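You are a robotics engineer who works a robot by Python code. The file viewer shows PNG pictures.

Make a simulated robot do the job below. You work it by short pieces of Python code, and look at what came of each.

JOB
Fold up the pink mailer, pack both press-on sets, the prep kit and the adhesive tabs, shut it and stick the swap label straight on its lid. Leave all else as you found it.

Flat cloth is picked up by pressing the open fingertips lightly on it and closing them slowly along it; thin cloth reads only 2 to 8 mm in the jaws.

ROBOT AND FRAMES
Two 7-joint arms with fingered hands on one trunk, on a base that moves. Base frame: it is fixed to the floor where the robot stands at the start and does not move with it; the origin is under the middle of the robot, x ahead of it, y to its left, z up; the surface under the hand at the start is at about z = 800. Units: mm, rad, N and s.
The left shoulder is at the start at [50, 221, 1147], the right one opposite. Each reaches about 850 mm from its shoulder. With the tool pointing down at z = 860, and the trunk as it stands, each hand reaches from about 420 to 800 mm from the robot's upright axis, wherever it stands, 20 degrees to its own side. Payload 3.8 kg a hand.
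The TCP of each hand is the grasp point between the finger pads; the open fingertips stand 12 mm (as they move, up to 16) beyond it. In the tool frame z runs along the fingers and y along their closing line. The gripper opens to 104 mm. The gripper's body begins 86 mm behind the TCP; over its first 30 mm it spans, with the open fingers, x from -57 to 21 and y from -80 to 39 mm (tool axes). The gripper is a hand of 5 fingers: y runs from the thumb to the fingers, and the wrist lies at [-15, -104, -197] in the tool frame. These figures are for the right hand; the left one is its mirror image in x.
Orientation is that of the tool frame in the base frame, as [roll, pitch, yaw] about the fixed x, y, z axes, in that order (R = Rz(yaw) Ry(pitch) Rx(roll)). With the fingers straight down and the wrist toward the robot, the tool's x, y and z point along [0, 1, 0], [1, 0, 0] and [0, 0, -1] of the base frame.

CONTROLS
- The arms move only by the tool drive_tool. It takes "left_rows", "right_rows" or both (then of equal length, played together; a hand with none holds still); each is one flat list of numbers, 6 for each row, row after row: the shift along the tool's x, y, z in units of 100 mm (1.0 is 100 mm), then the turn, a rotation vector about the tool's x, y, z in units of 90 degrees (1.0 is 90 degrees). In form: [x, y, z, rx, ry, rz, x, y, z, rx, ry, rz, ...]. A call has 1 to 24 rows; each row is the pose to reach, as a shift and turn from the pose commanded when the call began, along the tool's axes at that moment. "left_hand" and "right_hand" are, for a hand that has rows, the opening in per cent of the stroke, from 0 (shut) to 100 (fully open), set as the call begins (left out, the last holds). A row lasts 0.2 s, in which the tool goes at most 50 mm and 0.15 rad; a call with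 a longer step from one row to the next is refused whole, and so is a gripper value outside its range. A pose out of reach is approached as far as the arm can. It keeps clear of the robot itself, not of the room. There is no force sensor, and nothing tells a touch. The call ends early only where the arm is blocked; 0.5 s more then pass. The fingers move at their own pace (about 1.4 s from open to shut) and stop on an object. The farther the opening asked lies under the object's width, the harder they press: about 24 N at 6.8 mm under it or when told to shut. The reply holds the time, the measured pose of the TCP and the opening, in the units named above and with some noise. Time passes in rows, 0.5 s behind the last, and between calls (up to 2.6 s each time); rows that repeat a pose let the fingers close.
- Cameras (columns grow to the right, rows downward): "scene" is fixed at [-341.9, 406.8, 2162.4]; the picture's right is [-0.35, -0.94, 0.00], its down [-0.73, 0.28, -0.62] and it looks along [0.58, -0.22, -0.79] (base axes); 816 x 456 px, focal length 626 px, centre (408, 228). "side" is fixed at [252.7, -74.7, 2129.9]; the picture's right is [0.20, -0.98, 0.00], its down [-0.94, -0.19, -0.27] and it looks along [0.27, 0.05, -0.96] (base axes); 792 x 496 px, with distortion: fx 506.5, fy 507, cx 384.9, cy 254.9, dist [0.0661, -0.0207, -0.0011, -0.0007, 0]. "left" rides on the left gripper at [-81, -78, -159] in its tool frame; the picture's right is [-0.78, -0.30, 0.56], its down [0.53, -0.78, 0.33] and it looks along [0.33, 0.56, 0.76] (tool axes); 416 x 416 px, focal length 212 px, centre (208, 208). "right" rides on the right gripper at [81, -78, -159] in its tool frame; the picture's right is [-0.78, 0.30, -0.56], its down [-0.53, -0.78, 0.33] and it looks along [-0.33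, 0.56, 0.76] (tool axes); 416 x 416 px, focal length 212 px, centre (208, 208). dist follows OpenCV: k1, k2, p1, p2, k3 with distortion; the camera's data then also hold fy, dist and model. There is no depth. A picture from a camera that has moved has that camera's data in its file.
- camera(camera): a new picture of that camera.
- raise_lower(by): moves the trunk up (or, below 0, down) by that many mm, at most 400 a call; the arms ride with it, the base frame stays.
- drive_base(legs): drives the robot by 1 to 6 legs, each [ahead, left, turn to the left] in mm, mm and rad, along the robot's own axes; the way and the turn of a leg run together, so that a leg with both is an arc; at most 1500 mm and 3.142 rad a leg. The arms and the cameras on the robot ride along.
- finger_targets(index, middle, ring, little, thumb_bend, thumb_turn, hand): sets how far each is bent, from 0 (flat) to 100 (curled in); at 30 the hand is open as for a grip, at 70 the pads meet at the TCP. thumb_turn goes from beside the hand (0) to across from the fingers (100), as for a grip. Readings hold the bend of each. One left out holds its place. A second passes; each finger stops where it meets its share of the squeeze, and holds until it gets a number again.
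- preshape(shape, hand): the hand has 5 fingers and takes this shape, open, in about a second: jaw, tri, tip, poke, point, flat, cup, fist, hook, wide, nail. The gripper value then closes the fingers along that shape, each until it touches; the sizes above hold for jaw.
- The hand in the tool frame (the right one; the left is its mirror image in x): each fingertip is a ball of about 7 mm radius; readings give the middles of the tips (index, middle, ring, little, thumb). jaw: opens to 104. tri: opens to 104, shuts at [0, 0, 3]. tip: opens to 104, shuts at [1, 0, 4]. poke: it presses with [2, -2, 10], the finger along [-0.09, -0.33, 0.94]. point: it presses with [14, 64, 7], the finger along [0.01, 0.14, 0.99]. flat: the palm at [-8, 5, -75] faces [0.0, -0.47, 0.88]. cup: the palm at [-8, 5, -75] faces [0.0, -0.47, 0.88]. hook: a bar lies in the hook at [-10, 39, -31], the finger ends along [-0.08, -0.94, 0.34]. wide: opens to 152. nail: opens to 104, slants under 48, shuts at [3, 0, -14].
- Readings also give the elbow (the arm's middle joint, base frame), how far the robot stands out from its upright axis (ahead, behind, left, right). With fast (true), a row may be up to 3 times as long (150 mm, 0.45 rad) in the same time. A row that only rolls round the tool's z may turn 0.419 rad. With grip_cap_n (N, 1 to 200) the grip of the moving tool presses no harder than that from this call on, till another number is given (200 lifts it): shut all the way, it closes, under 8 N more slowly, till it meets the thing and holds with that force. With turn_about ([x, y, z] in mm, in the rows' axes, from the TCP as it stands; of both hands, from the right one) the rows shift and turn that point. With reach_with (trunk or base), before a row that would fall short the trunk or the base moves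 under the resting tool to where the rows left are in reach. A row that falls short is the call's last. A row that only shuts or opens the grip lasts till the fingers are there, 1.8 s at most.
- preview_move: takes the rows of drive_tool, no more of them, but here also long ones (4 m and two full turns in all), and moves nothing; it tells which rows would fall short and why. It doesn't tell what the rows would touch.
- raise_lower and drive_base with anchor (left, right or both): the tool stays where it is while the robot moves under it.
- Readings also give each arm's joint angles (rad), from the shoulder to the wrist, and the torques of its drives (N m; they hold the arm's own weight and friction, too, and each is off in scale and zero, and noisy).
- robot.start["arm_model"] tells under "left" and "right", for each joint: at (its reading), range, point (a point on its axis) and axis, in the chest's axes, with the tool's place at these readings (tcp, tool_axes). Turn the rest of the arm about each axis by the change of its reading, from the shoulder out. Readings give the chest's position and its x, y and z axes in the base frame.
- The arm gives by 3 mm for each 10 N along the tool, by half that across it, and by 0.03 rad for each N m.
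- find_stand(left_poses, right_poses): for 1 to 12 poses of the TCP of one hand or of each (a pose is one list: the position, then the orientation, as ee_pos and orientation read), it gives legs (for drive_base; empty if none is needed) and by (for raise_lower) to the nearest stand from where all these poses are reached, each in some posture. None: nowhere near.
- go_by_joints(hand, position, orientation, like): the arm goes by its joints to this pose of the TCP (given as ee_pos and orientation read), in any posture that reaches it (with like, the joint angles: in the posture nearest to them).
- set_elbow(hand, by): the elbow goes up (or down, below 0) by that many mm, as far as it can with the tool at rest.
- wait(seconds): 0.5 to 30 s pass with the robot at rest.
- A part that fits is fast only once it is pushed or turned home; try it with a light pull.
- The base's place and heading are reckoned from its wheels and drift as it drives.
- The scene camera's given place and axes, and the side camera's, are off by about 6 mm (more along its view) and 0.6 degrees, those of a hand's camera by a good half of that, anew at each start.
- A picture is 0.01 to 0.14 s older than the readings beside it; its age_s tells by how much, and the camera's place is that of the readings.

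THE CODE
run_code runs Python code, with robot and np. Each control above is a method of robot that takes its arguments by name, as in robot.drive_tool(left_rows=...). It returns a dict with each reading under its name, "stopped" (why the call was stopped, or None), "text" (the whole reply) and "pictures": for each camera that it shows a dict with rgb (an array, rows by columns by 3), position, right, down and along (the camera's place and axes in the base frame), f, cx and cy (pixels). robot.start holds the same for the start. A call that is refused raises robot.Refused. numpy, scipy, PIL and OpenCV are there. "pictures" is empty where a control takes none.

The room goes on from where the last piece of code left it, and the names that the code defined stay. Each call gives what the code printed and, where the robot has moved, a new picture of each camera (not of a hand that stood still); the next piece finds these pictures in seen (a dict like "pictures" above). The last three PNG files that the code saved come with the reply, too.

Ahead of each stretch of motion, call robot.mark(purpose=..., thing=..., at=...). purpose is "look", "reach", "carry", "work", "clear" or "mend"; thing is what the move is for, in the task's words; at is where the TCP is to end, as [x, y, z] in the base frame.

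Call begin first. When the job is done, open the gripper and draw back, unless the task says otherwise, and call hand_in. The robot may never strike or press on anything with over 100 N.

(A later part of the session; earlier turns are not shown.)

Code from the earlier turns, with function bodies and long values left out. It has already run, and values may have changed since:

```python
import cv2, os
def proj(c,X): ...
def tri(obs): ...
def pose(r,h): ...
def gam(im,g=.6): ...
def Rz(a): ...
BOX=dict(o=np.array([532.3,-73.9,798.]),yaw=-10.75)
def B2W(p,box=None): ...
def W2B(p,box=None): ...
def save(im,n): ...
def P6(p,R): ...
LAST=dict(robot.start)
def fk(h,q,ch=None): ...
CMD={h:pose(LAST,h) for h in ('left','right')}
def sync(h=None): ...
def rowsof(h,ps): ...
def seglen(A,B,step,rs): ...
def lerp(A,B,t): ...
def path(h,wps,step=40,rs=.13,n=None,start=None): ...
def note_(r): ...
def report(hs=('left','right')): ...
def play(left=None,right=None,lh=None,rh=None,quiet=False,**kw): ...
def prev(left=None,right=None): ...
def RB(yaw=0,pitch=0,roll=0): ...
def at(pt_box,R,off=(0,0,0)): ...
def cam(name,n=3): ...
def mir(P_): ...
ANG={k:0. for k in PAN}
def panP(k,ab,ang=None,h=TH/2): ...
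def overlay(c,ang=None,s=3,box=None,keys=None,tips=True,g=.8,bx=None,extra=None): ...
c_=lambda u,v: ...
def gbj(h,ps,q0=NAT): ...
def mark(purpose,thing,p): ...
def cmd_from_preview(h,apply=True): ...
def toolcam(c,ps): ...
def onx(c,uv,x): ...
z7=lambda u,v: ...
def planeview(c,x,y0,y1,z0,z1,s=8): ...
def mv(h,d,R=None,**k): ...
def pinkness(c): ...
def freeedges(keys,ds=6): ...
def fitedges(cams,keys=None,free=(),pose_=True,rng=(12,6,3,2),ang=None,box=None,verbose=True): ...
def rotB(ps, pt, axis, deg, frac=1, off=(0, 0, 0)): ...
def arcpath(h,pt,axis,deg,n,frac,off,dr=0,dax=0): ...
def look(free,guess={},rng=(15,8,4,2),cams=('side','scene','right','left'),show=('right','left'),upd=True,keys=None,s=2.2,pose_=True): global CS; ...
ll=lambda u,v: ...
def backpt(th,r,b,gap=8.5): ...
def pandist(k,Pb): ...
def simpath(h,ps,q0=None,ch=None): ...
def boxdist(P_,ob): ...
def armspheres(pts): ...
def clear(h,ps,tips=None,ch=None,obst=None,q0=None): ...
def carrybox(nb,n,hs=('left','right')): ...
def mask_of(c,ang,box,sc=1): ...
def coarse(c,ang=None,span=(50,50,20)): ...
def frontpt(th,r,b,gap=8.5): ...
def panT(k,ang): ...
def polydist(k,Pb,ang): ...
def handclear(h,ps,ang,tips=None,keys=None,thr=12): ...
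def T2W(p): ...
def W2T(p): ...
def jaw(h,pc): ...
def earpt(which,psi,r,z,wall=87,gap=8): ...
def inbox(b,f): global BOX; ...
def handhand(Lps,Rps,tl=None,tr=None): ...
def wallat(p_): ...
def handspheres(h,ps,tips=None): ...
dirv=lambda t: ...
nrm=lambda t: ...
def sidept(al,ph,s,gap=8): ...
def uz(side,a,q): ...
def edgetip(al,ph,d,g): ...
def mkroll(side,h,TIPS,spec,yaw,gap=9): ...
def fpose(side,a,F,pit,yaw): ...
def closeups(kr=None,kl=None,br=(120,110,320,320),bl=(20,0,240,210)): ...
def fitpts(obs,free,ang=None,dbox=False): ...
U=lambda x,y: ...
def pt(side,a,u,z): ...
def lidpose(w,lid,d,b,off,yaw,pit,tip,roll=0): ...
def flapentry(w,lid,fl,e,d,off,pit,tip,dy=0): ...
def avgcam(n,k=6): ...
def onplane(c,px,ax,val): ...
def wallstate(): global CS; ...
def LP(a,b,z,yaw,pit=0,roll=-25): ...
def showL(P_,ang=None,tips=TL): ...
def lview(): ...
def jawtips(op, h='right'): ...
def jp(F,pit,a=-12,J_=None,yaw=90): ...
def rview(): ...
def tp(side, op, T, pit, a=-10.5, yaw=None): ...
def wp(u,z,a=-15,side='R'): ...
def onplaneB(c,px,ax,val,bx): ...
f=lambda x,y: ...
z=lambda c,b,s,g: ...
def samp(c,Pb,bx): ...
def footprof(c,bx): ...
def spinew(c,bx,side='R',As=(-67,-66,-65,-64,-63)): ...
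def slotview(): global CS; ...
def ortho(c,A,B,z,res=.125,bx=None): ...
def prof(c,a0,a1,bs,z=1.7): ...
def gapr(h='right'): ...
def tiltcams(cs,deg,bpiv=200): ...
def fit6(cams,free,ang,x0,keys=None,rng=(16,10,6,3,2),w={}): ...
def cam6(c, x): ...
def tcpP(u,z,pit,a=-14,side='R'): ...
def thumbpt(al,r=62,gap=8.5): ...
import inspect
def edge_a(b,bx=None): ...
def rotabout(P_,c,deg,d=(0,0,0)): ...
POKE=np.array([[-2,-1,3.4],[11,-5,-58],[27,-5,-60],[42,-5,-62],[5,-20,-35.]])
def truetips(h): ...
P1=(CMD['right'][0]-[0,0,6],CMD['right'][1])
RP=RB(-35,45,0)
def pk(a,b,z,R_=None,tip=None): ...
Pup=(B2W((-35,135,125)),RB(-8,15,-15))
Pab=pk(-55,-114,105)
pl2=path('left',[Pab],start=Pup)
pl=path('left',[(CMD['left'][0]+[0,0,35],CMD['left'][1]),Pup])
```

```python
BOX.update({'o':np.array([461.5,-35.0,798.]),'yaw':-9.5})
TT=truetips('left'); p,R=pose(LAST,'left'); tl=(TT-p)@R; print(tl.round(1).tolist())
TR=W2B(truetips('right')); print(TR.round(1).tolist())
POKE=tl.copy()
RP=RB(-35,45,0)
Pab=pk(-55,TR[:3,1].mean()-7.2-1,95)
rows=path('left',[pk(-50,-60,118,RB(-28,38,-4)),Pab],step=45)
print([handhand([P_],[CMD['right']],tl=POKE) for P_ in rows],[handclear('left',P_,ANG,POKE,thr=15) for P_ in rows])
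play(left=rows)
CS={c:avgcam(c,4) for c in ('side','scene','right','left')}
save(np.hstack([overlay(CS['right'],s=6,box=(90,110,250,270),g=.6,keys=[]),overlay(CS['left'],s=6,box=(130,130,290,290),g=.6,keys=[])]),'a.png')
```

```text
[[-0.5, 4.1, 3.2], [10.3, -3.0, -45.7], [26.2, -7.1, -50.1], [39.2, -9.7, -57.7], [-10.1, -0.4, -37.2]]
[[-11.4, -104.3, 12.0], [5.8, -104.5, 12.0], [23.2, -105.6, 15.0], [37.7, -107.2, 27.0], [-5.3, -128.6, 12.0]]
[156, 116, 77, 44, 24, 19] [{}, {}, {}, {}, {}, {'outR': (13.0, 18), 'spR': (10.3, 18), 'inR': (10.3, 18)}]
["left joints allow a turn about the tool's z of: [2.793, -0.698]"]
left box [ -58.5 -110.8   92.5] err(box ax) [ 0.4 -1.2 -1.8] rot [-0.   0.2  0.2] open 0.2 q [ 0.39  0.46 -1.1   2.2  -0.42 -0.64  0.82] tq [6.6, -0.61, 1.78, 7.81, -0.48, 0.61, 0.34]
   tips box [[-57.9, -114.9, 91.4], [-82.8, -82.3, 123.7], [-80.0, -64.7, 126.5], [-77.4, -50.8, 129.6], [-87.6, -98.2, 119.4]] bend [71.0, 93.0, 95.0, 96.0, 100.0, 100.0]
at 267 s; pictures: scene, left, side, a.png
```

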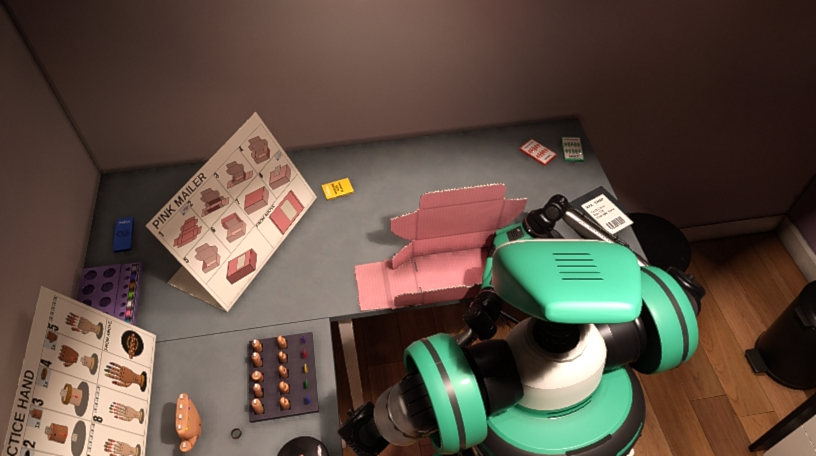

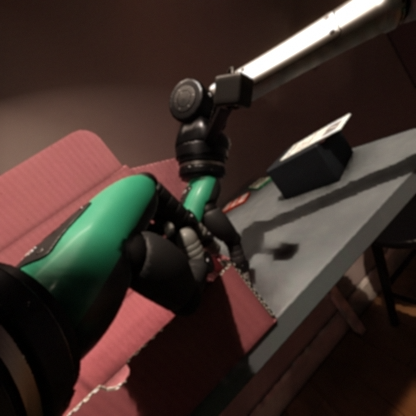

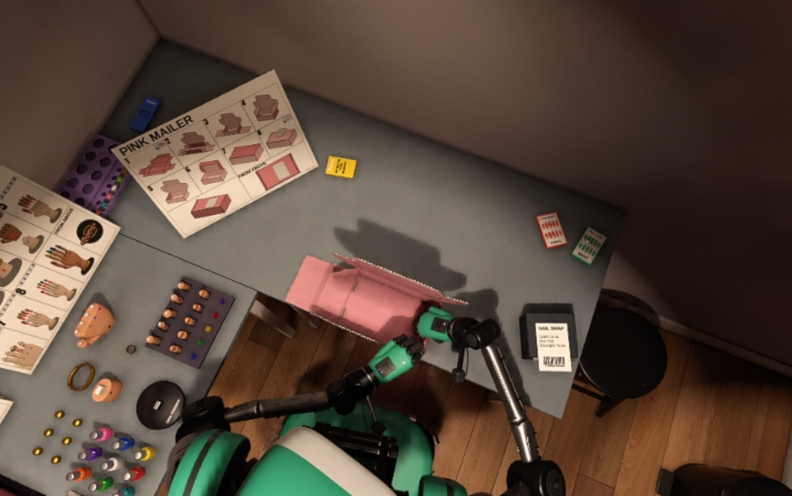

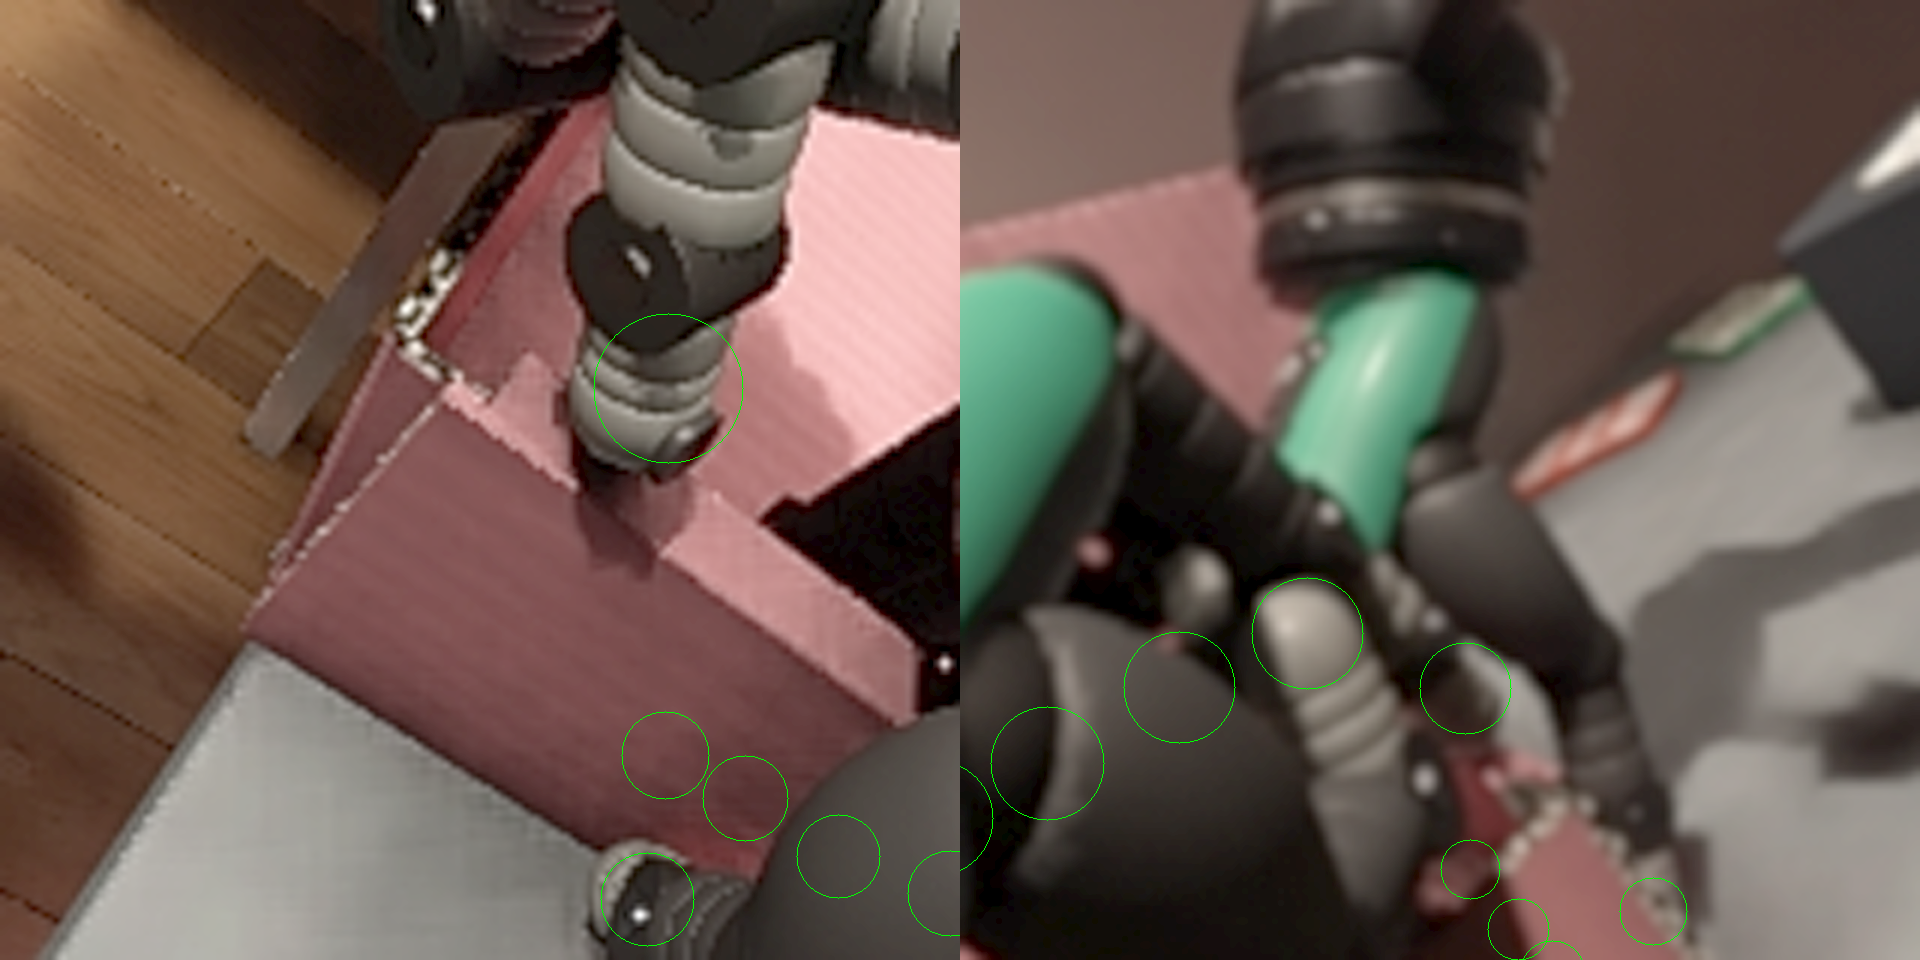

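```python
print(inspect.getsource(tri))
for nm,ur,ul in (('inner corner',(178,168.7),(218.3,259.2)),('tip',(197.8,177),(213.3,245)),('wall corner',(156,164),(232.5,263))):
    X=tri([CS['right'],CS['left']],[ur,ul]) if 'cs' in inspect.signature(tri).parameters or len(inspect.signature(tri).parameters)==2 else tri(CS['right'],ur,CS['left'],ul)
    print(nm,X if not isinstance(X,np.ndarray) else W2B(X).round(1))
print(W2B(truetips('left')).round(1).tolist())
save(overlay(CS['left'],s=14,box=(190,225,260,295),g=.6,keys=[]),'a.png')
```

```text
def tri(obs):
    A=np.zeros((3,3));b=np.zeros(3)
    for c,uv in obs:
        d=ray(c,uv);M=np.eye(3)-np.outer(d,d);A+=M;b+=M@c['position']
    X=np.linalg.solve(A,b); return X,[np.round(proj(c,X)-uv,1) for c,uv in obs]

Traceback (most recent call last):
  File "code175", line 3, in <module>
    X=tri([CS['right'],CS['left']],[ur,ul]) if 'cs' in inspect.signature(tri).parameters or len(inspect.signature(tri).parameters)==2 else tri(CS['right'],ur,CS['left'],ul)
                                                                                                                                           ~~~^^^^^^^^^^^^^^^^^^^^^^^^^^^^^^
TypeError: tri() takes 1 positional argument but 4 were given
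at 267 s; pictures: none, as the robot has not moved
```

```python
for nm,ur,ul in (('inner corner',(178,168.7),(218.3,259.2)),('tip',(197.8,177),(213.3,245)),('wall corner',(156,164),(232.5,263))):
    X,e=tri([(CS['right'],np.array(ur)),(CS['left'],np.array(ul))]); print(nm,W2B(X).round(1),e)
print(W2B(truetips('left')).round(1).tolist())
save(overlay(CS['left'],s=14,box=(190,225,260,295),g=.6,keys=[]),'a.png')
```

```text
inner corner [ -68.1 -109.7   80.9] [array([ 3., -2.]), array([2.5, 0.2])]
tip [ -58.1 -115.2   90.7] [array([ 2.3, -1.6]), array([1.7, 0.2])]
wall corner [ -80.3 -114.1   76. ] [array([ 1.1, -0.7]), array([0.9, 0. ])]
[[-58.6, -113.2, 93.0], [-83.1, -81.8, 126.0], [-80.0, -64.1, 128.0], [-77.4, -49.5, 131.0], [-87.7, -96.8, 121.0]]
at 267 s; pictures: scene, side, a.png
```

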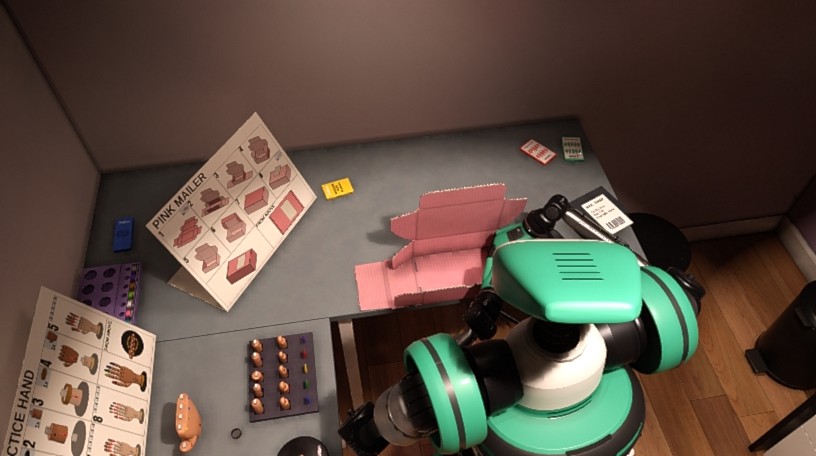

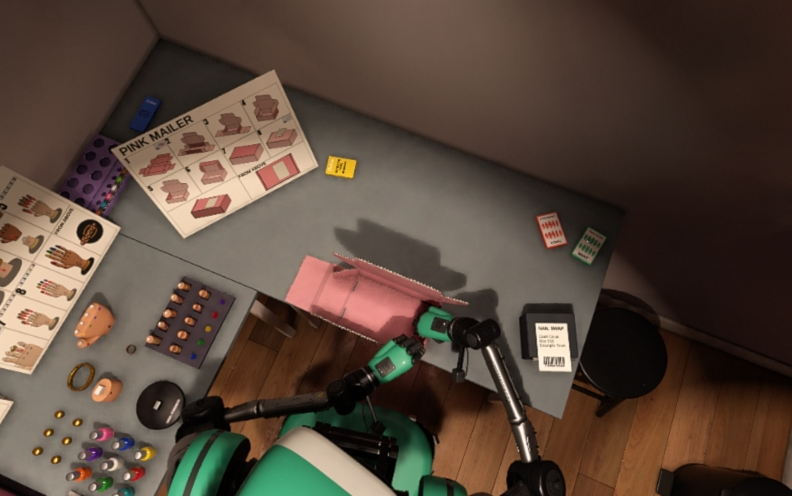

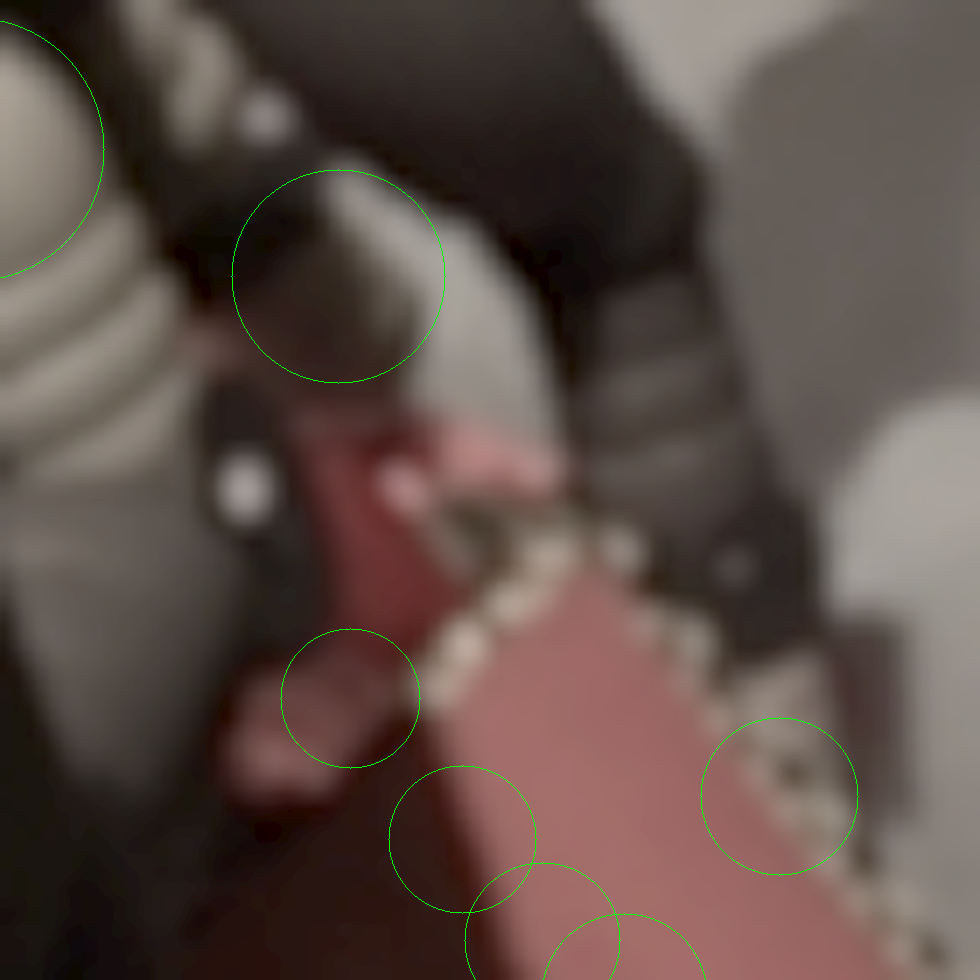

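```python
def endview(fn='a.png'):
    global CS
    CS={c:avgcam(c,4) for c in ('right','left')}
    save(np.hstack([overlay(CS['right'],s=8,box=(110,130,230,250),g=.6,keys=[]),overlay(CS['left'],s=12,box=(180,185,260,265),g=.6,keys=[])]),fn)
mark('work','top of the right wall of the mailer (press the tabs into the slots)',B2W((-54,-108,80)))
p0=CMD['left']
rows=path('left',[(p0[0]+Rz(BOX['yaw'])@[3,4,-2],p0[1])],n=1)
rows+=path('left',[(p0[0]+Rz(BOX['yaw'])@[3,4.5,-12],p0[1])],n=4,start=rows[-1])
play(left=rows); print(W2B(truetips('left')).round(1).tolist()); report(['right']); gapr()
endview()
```

```text
["left joints allow a turn about the tool's z of: [2.793, -0.698]"]
left box [ -55.9 -104.2   86.3] err(box ax) [0.1 0.9 4. ] rot [-0.5 -0.1 -0. ] open 0.2 q [ 0.37  0.47 -1.09  2.19 -0.43 -0.6   0.83] tq [3.09, 0.72, 0.33, 3.9, -0.05, -0.37, 0.22]
   tips box [[-53.3, -108.2, 85.5], [-80.2, -75.5, 117.2], [-77.3, -57.9, 119.8], [-74.7, -43.9, 122.9], [-85.0, -91.4, 113.0]] bend [70.0, 93.0, 95.0, 96.0, 100.0, 100.0]
[[-53.2, -109.3, 82.0], [-79.8, -77.2, 114.0], [-77.7, -59.6, 116.0], [-75.1, -45.0, 119.0], [-84.4, -92.2, 109.0]]
right box [  -4.  -116.8   16.1] err(box ax) [1.3 1.  1.1] rot [ 0.  -0.1 -0.2] open 8.8 q [ 0.52  0.78 -0.49  1.9   1.35 -1.35 -0.81] tq [7.91, 4.39, 5.59, 3.72, 0.42, 0.15, -0.09]
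   tips box [[-9.5, -105.1, 13.0], [7.2, -104.1, 13.3], [24.3, -105.9, 16.3], [38.8, -107.3, 28.0], [-3.7, -127.4, 13.1]] bend [67.0, 66.0, 67.0, 69.0, 68.0, 100.0]
gaps [7.9 8.8 7. ] open 8.8
at 269 s; pictures: scene, left, side, a.png
```

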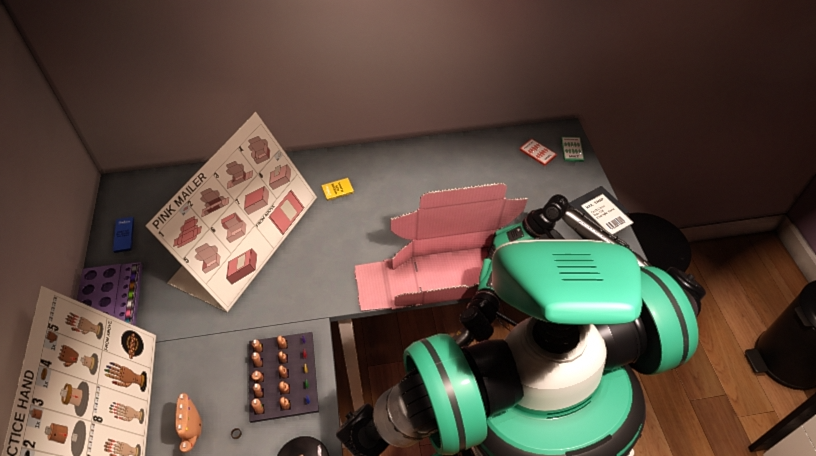

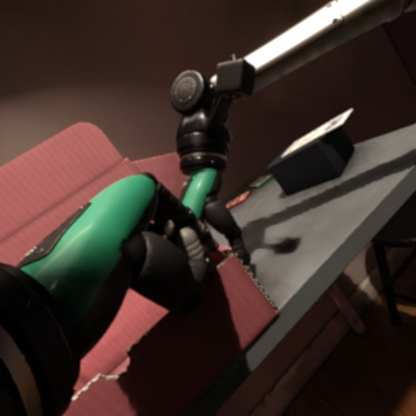

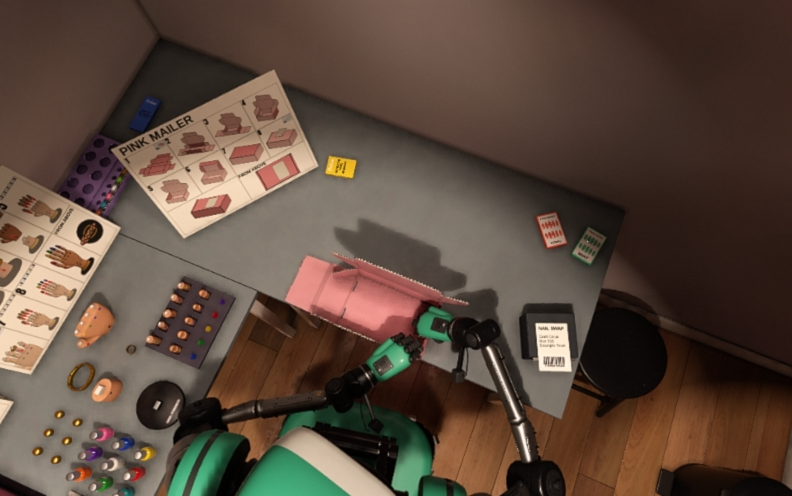

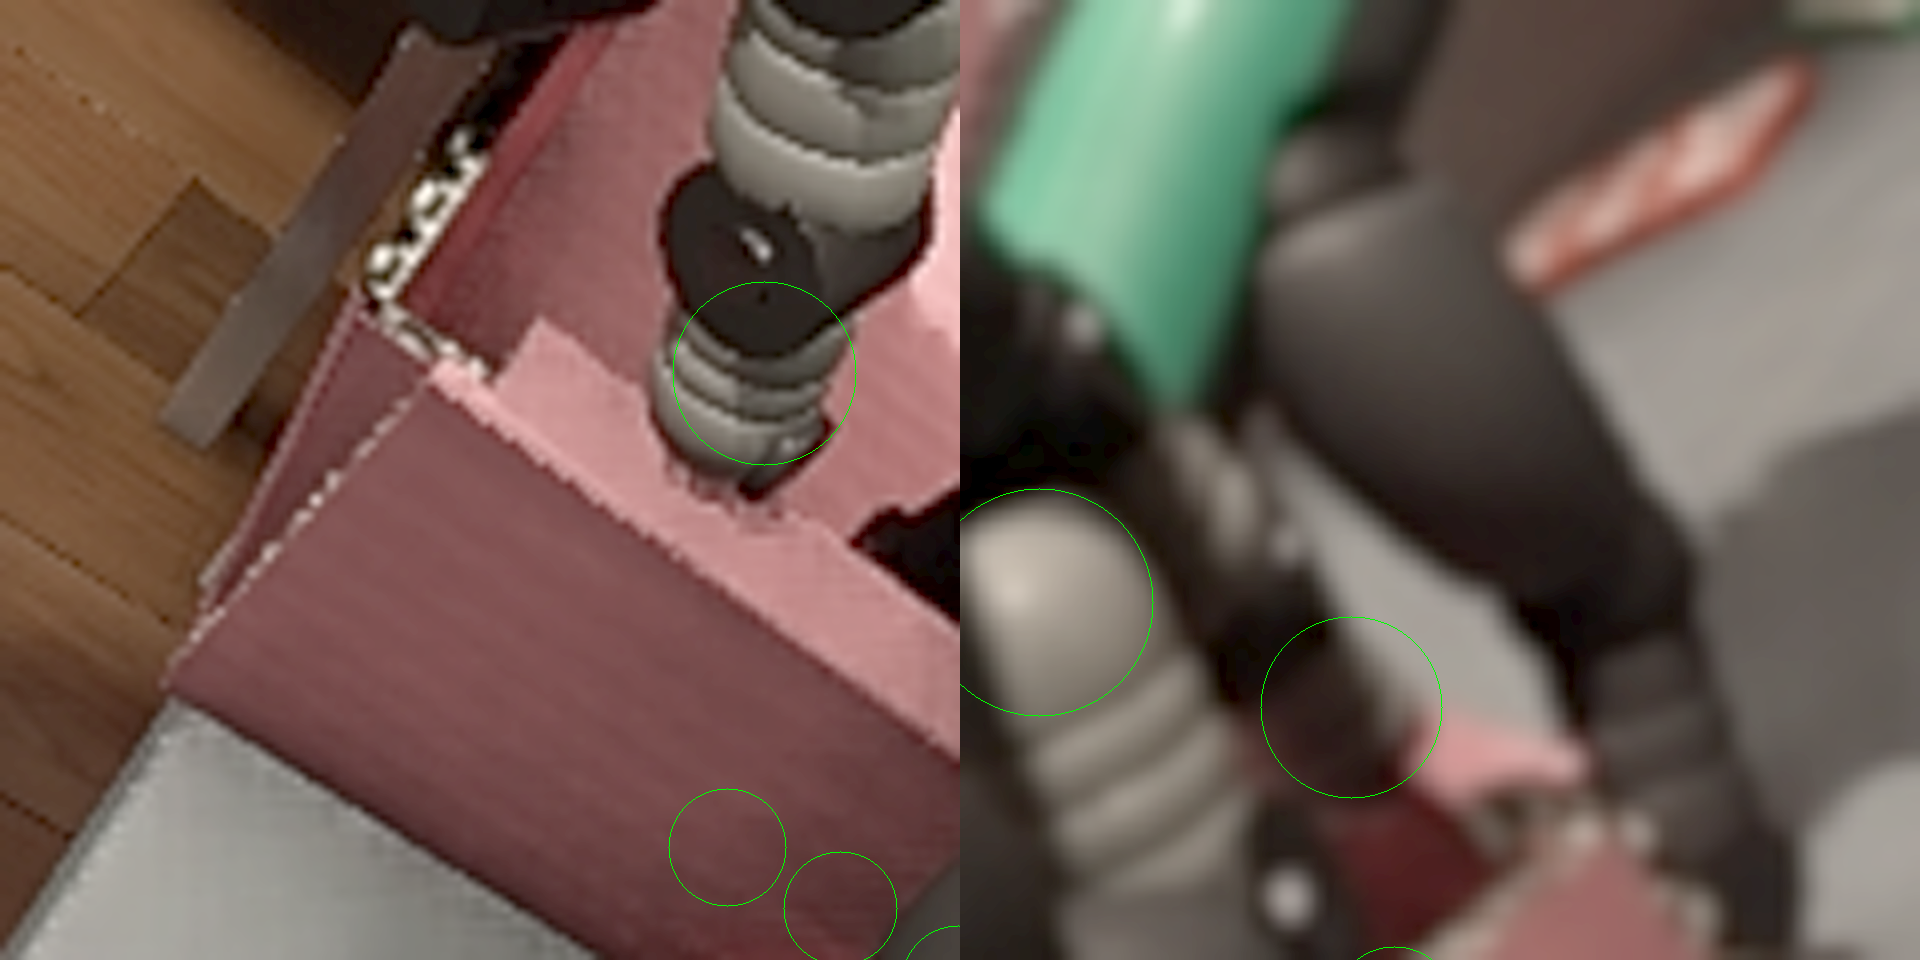

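```python
play(left=mv('left',(0,-1.2,-5),n=3)); report(['right']); gapr()
endview()
```

```text
["left joints allow a turn about the tool's z of: [2.793, -0.698]"]
left box [ -56.7 -104.6   82.9] err(box ax) [-0.8  1.7  5.6] rot [-0.7 -0.5  0.2] open 0.2 q [ 0.36  0.47 -1.08  2.18 -0.44 -0.59  0.84] tq [2.25, 2.77, -1.71, 2.23, 0.58, -0.81, 0.29]
   tips box [[-54.9, -108.9, 82.2], [-81.4, -75.9, 113.5], [-78.6, -58.2, 116.2], [-76.1, -44.2, 119.2], [-86.1, -91.7, 109.3]] bend [69.0, 93.0, 95.0, 96.0, 100.0, 100.0]
right box [  -4.1 -116.7   16.1] err(box ax) [1.2 1.1 1.1] rot [ 0.  -0.1 -0.2] open 10.2 q [ 0.52  0.78 -0.49  1.9   1.35 -1.35 -0.81] tq [7.6, 4.89, 5.86, 3.81, 0.46, 0.19, -0.06]
   tips box [[-10.3, -105.0, 12.3], [7.1, -104.1, 13.3], [24.2, -105.8, 16.3], [38.7, -107.2, 28.0], [-5.0, -128.1, 12.9]] bend [67.0, 66.0, 67.0, 69.0, 67.0, 100.0]
gaps [8.7 9.6 7.8] open 10.2
at 270 s; pictures: scene, side, a.png
```

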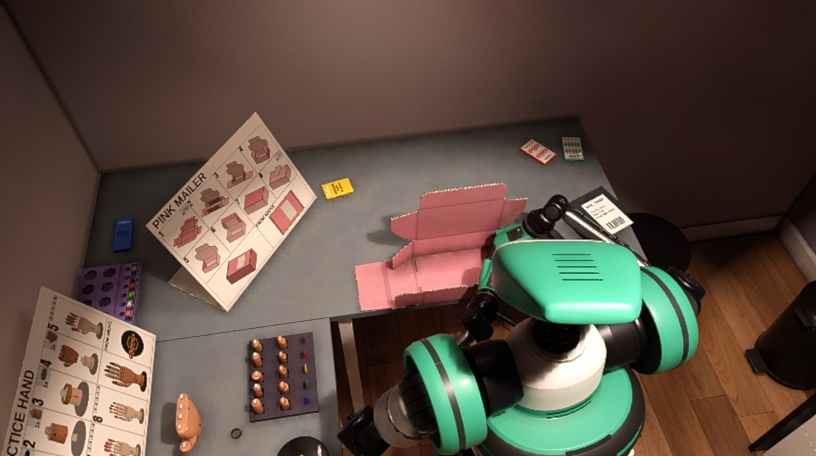

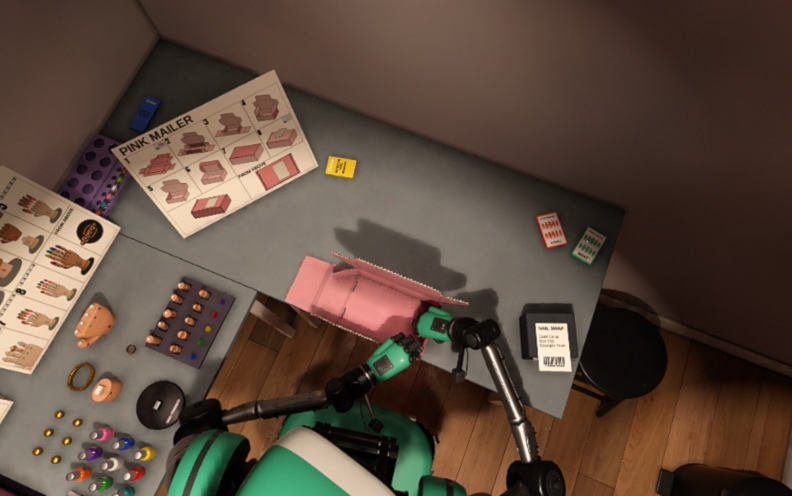

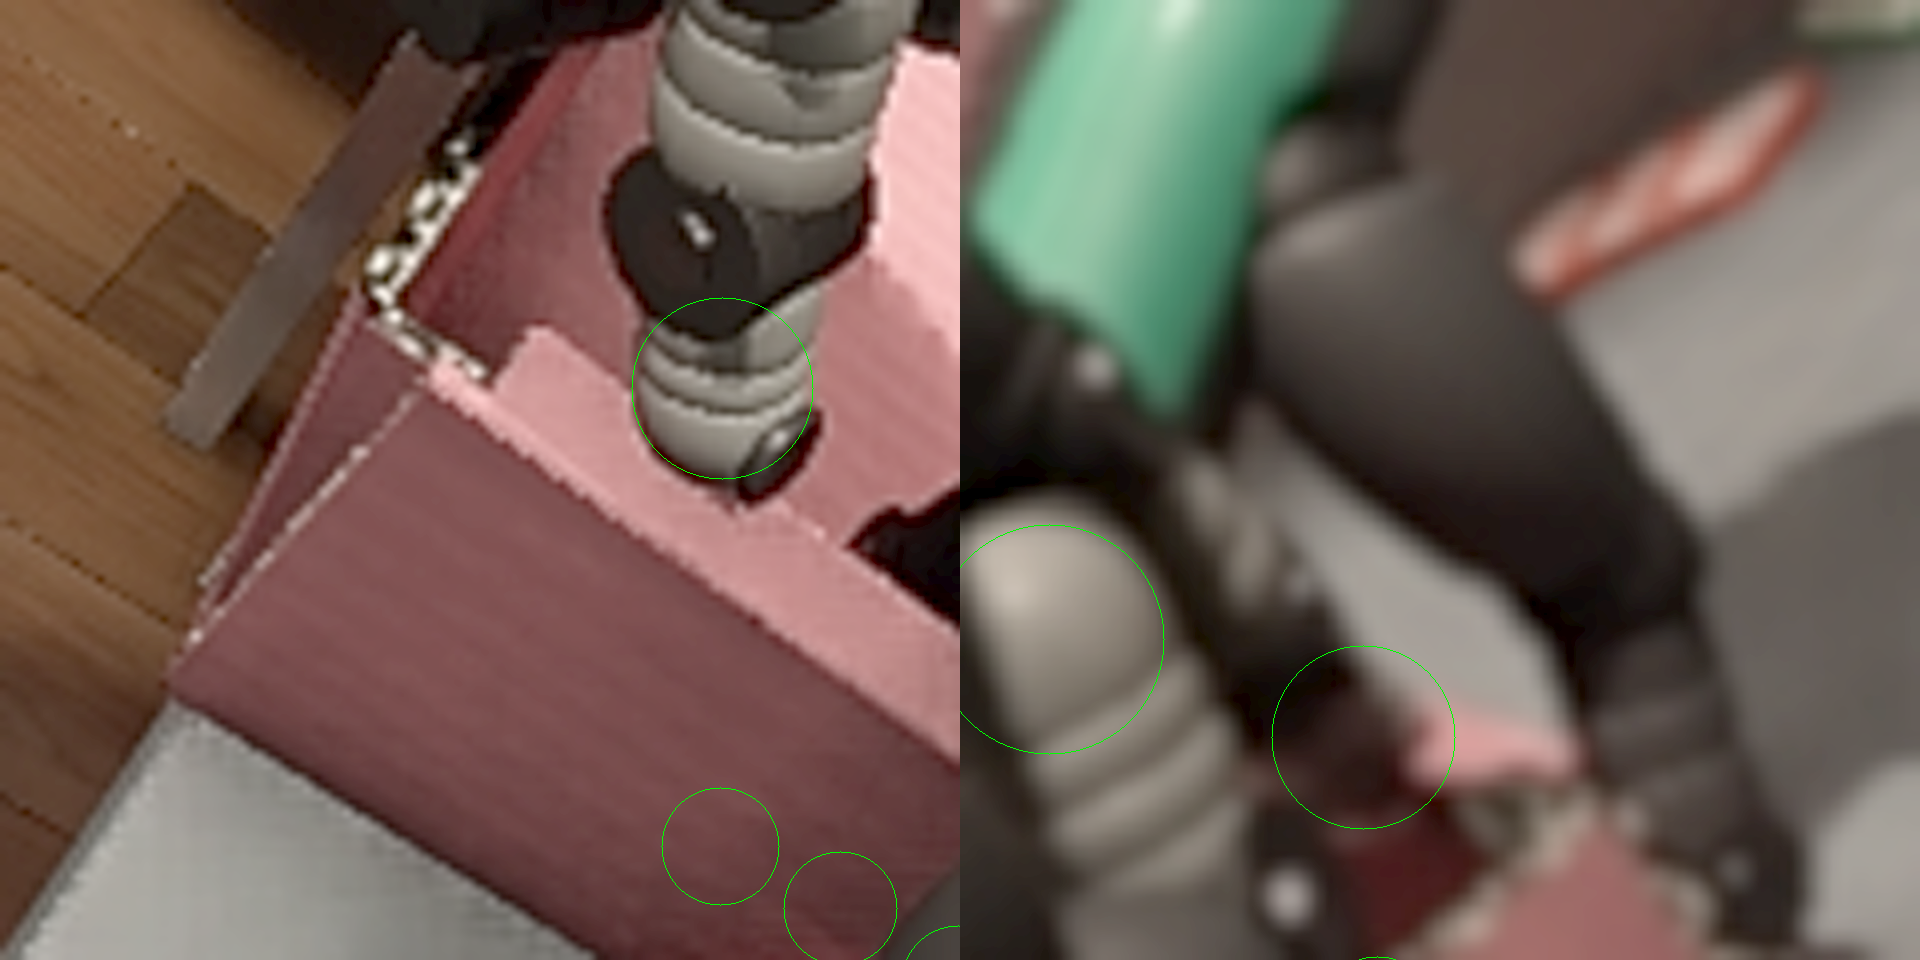

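```python
CS={c:avgcam(c,10) for c in ('right','left')}
def crop(c,box,s,g=.6,grid=10):
    x0,y0,x1,y1=box; im=gam(cv2.resize(c['rgb'][y0:y1,x0:x1],None,fx=s,fy=s,interpolation=cv2.INTER_LANCZOS4),g).copy()
    for x in range(-(-x0//grid)*grid,x1,grid): cv2.line(im,(int((x-x0)*s),0),(int((x-x0)*s),12),(255,255,0),1); cv2.putText(im,str(x),(int((x-x0)*s)+2,24),0,.5,(255,255,0),1)
    for y in range(-(-y0//grid)*grid,y1,grid): cv2.line(im,(0,int((y-y0)*s)),(12,int((y-y0)*s)),(255,255,0),1); cv2.putText(im,str(y),(14,int((y-y0)*s)+5),0,.5,(255,255,0),1)
    return im
save(np.hstack([crop(CS['right'],(148,152,196,200),20),crop(CS['left'],(205,232,245,272),24)]),'a.png')
for c in ('right','left'):
    P0=B2W((-71.5,-118.5,75)); u0=proj(CS[c],P0[None])[0]
    print(c,u0.round(1),[(proj(CS[c],B2W(np.array((-71.5,-118.5,75))+d)[None])[0]-u0).round(2) for d in np.eye(3)])
```

```text
right [166.4 179.1] [array([1.44, 0.98]), array([ 0.69, -1.19]), array([ 0.7 , -0.76])]
left [233.2 247.9] [array([-0.47, -0.15]), array([-0.85,  0.78]), array([-0.68, -0.9 ])]
at 270 s; pictures: a.png
```

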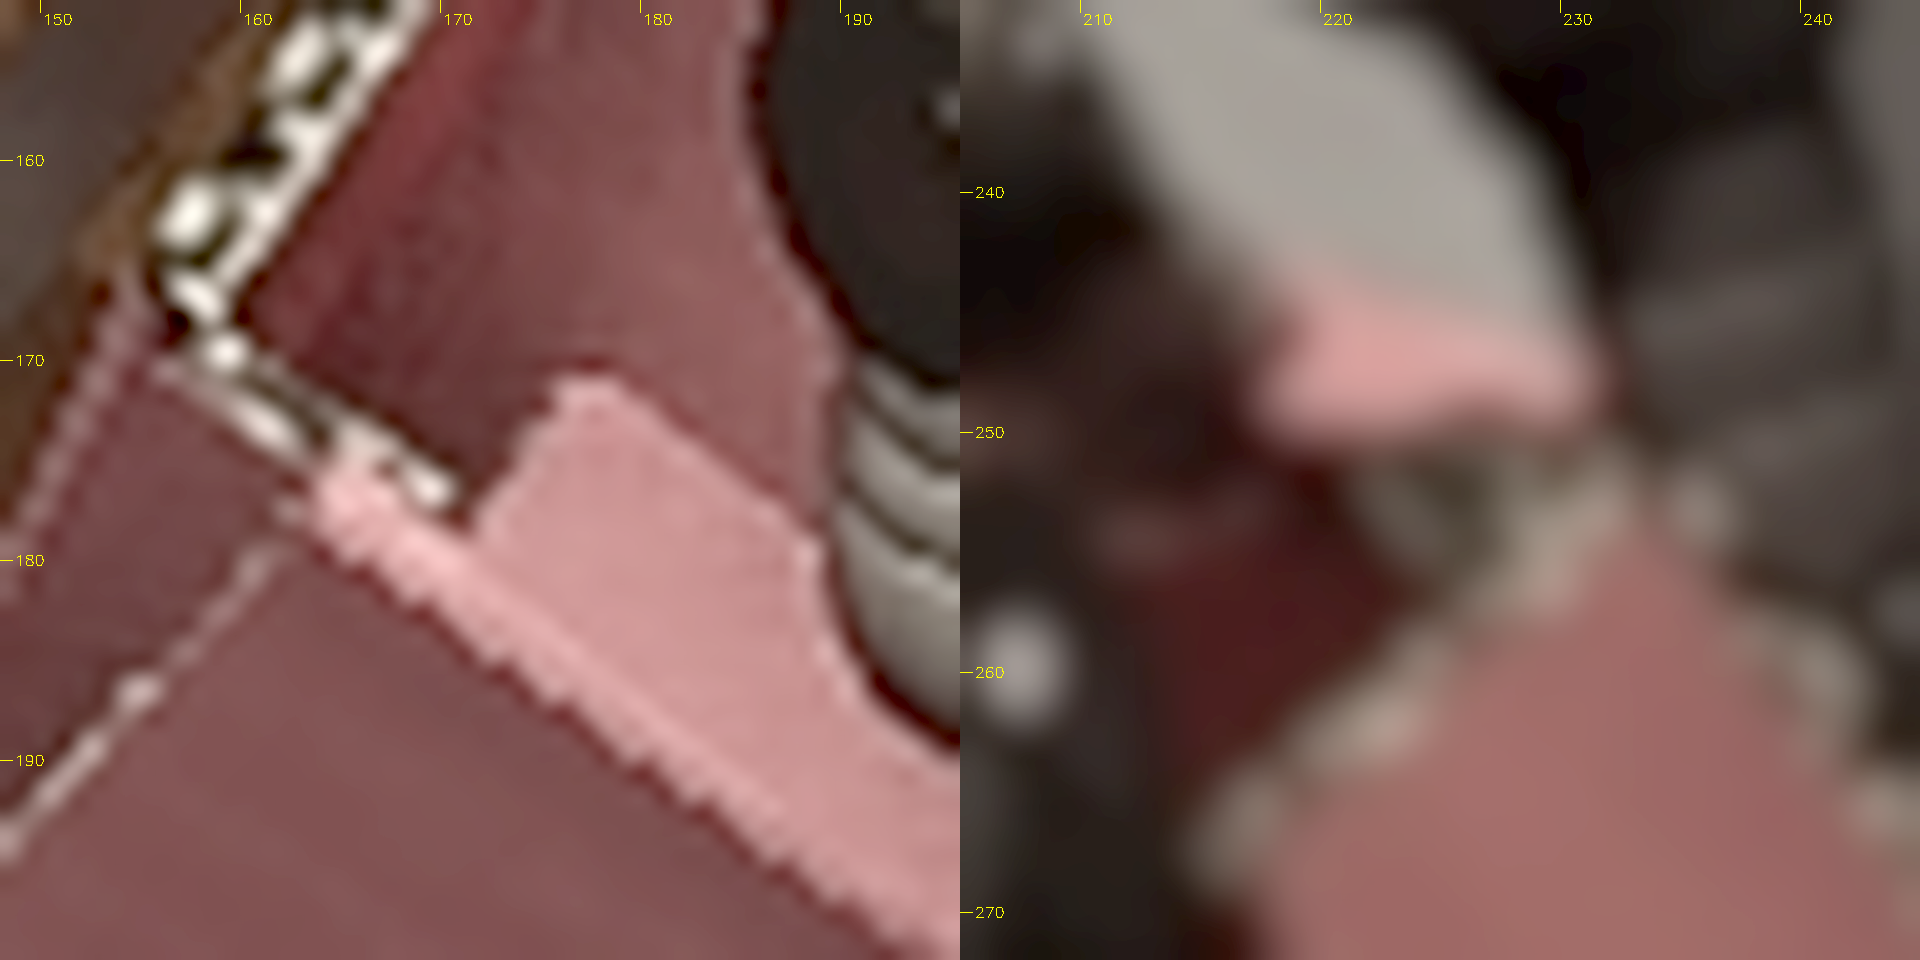

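```python
play(right=[CMD['right']]*3,rh=4.5,quiet=True); report(); gapr()
CS={c:avgcam(c,8) for c in ('right','left')}
save(np.hstack([crop(CS['right'],(148,152,196,200),20),crop(CS['left'],(205,232,245,272),24)]),'a.png')
```

```text
["right joints allow a turn about the tool's z of: [1.571, -2.618]"]
left box [ -55.6 -105.4   84.3] err(box ax) [0.4 0.9 7. ] rot [-0.7 -0.6  0.1] open 0.2 q [ 0.36  0.47 -1.08  2.18 -0.44 -0.59  0.84] tq [1.65, 2.85, -2.67, 1.3, 0.67, -1.07, 0.25]
   tips box [[-53.8, -109.7, 83.6], [-80.3, -76.7, 114.9], [-77.5, -59.0, 117.5], [-74.9, -45.1, 120.6], [-85.0, -92.5, 110.7]] bend [70.0, 93.0, 95.0, 96.0, 100.0, 100.0]
right box [  -4.2 -117.2   15.7] err(box ax) [1.1 0.5 0.7] rot [-0.1 -0.  -0.2] open 9.2 q [ 0.52  0.78 -0.49  1.9   1.35 -1.35 -0.81] tq [8.08, 4.3, 5.92, 4.2, 0.54, 0.39, -0.02]
   tips box [[-10.4, -105.5, 11.9], [6.8, -105.7, 12.5], [24.6, -106.9, 15.3], [38.6, -107.7, 27.6], [-4.1, -127.2, 12.9]] bend [69.0, 68.0, 68.0, 69.0, 68.0, 100.0]
gaps [7.3 7.1 5.9] open 9.2
at 271 s; pictures: scene, side, a.png
```

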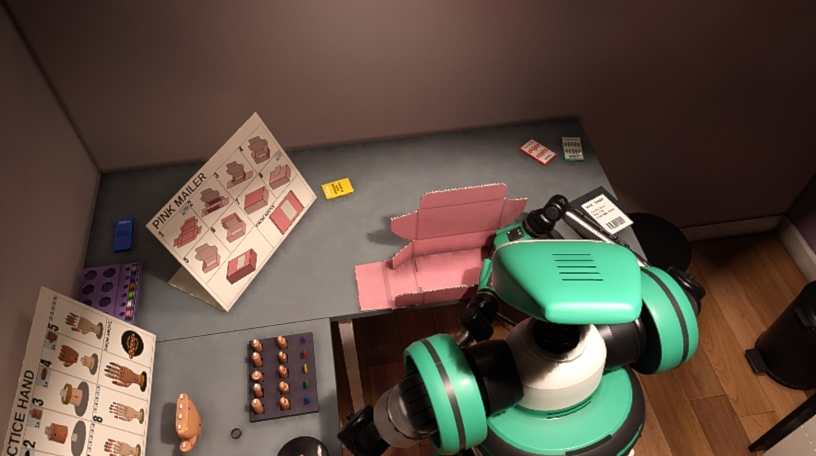

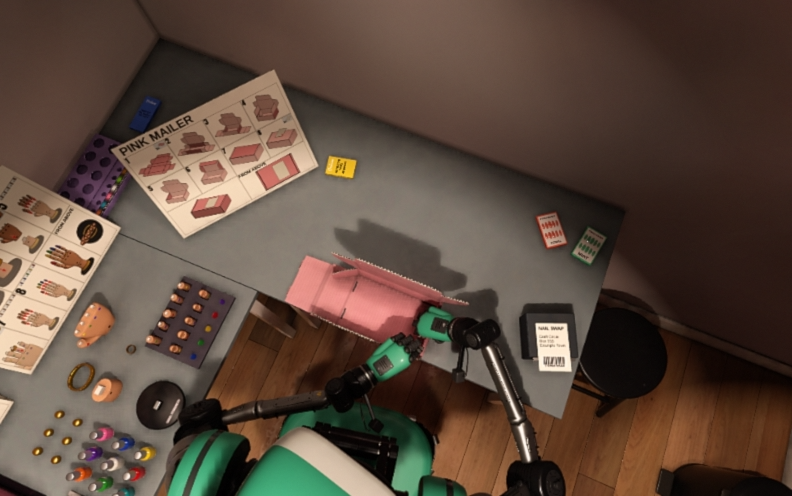

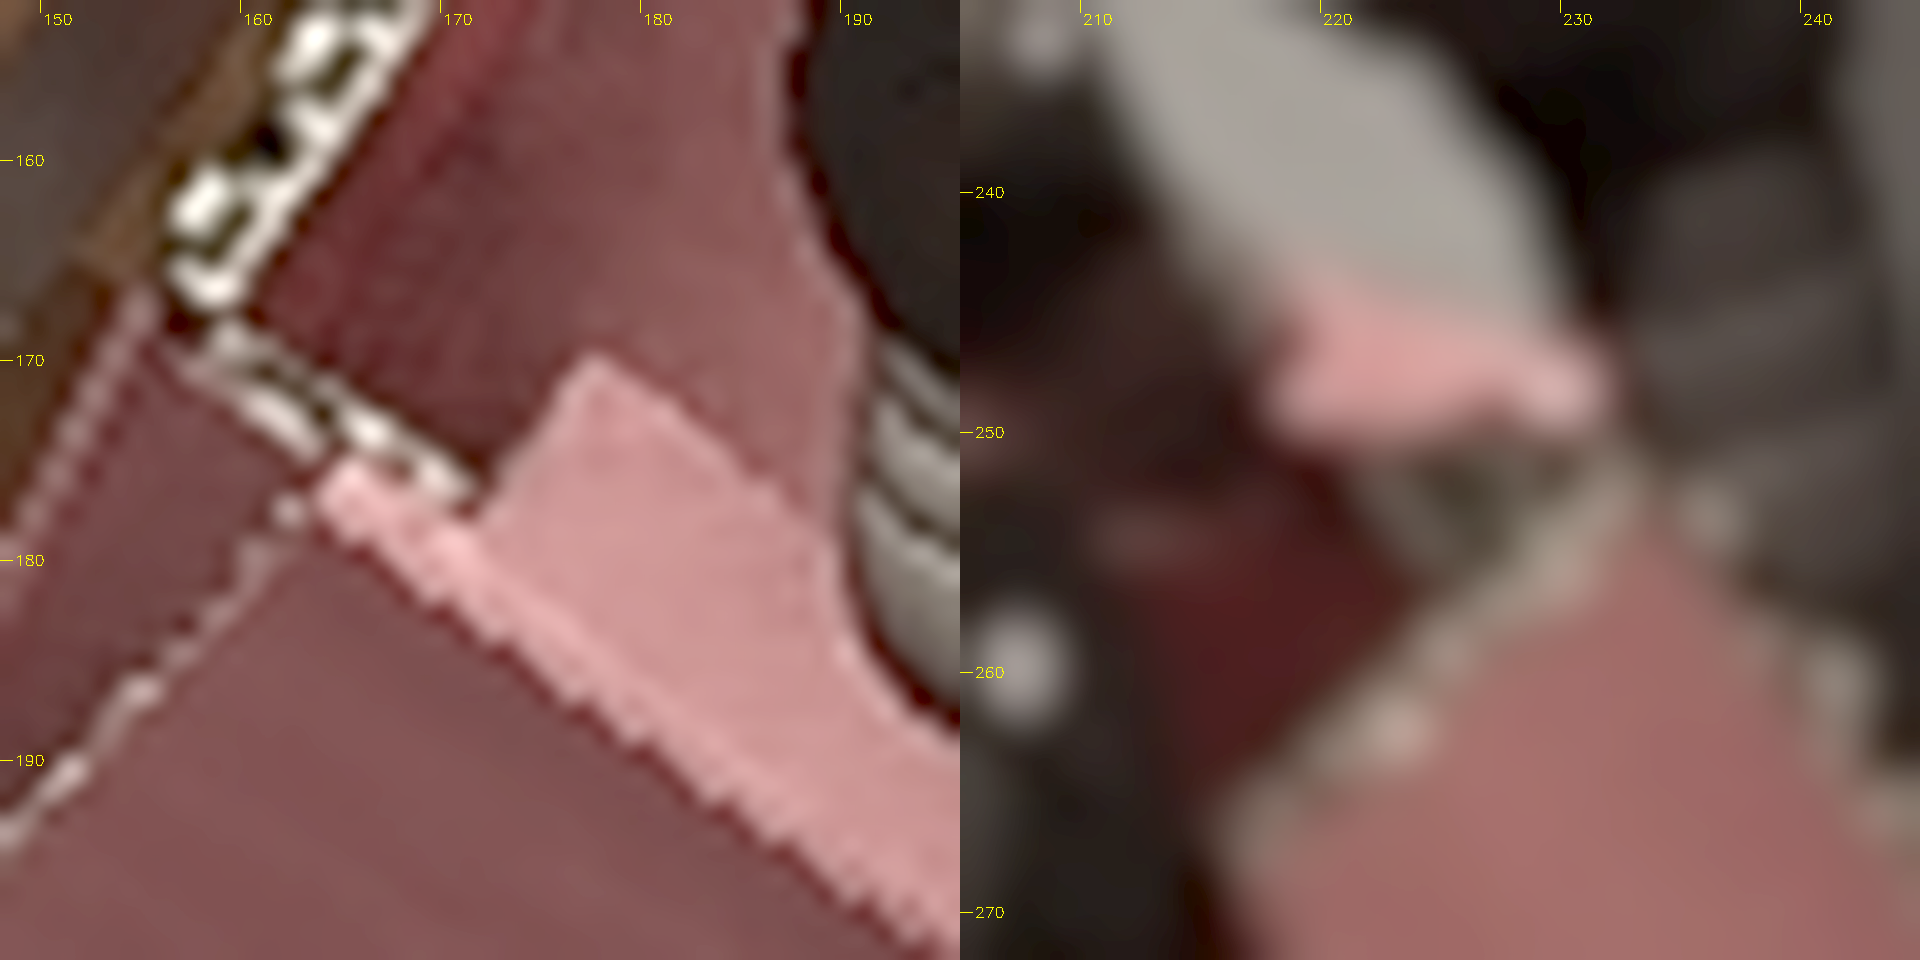

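```python
play(left=mv('left',(0,-1,-5),n=4),right=mv('right',(0,0,-3),n=4)); gapr()
CS={c:avgcam(c,8) for c in ('right','left')}
save(np.hstack([crop(CS['right'],(148,145,203,193),20),crop(CS['left'],(205,232,240,272),24)]),'a.png')
```

```text
["left joints allow a turn about the tool's z of: [2.793, -0.698]", "right joints allow a turn about the tool's z of: [1.571, -2.618]"]
left box [ -56.7 -105.4   84.1] err(box ax) [-0.7  1.9 11.8] rot [-1.  -0.8  0.1] open 0.2 q [ 0.35  0.46 -1.08  2.17 -0.45 -0.57  0.84] tq [-0.44, 5.02, -4.21, -1.33, 1.02, -2.07, 0.08]
   tips box [[-55.3, -109.0, 83.5], [-81.5, -76.4, 114.4], [-78.7, -58.8, 117.0], [-76.1, -44.8, 120.0], [-86.2, -92.3, 110.3]] bend [70.0, 93.0, 95.0, 96.0, 100.0, 100.0]
right box [  -4.2 -117.1   15.6] err(box ax) [1.  0.6 3.6] rot [ 0.2 -0.2 -0.3] open 9.4 q [ 0.52  0.78 -0.49  1.9   1.35 -1.34 -0.81] tq [6.57, 4.03, 3.94, 3.03, 0.25, -0.19, -0.08]
   tips box [[-10.6, -107.5, 12.7], [6.8, -105.6, 12.5], [23.1, -107.1, 15.6], [38.5, -107.7, 27.7], [-3.6, -126.5, 14.0]] bend [69.0, 68.0, 68.0, 69.0, 68.0, 100.0]
gaps [4.6 6.5 5. ] open 9.4
at 273 s; pictures: scene, side, a.png
```

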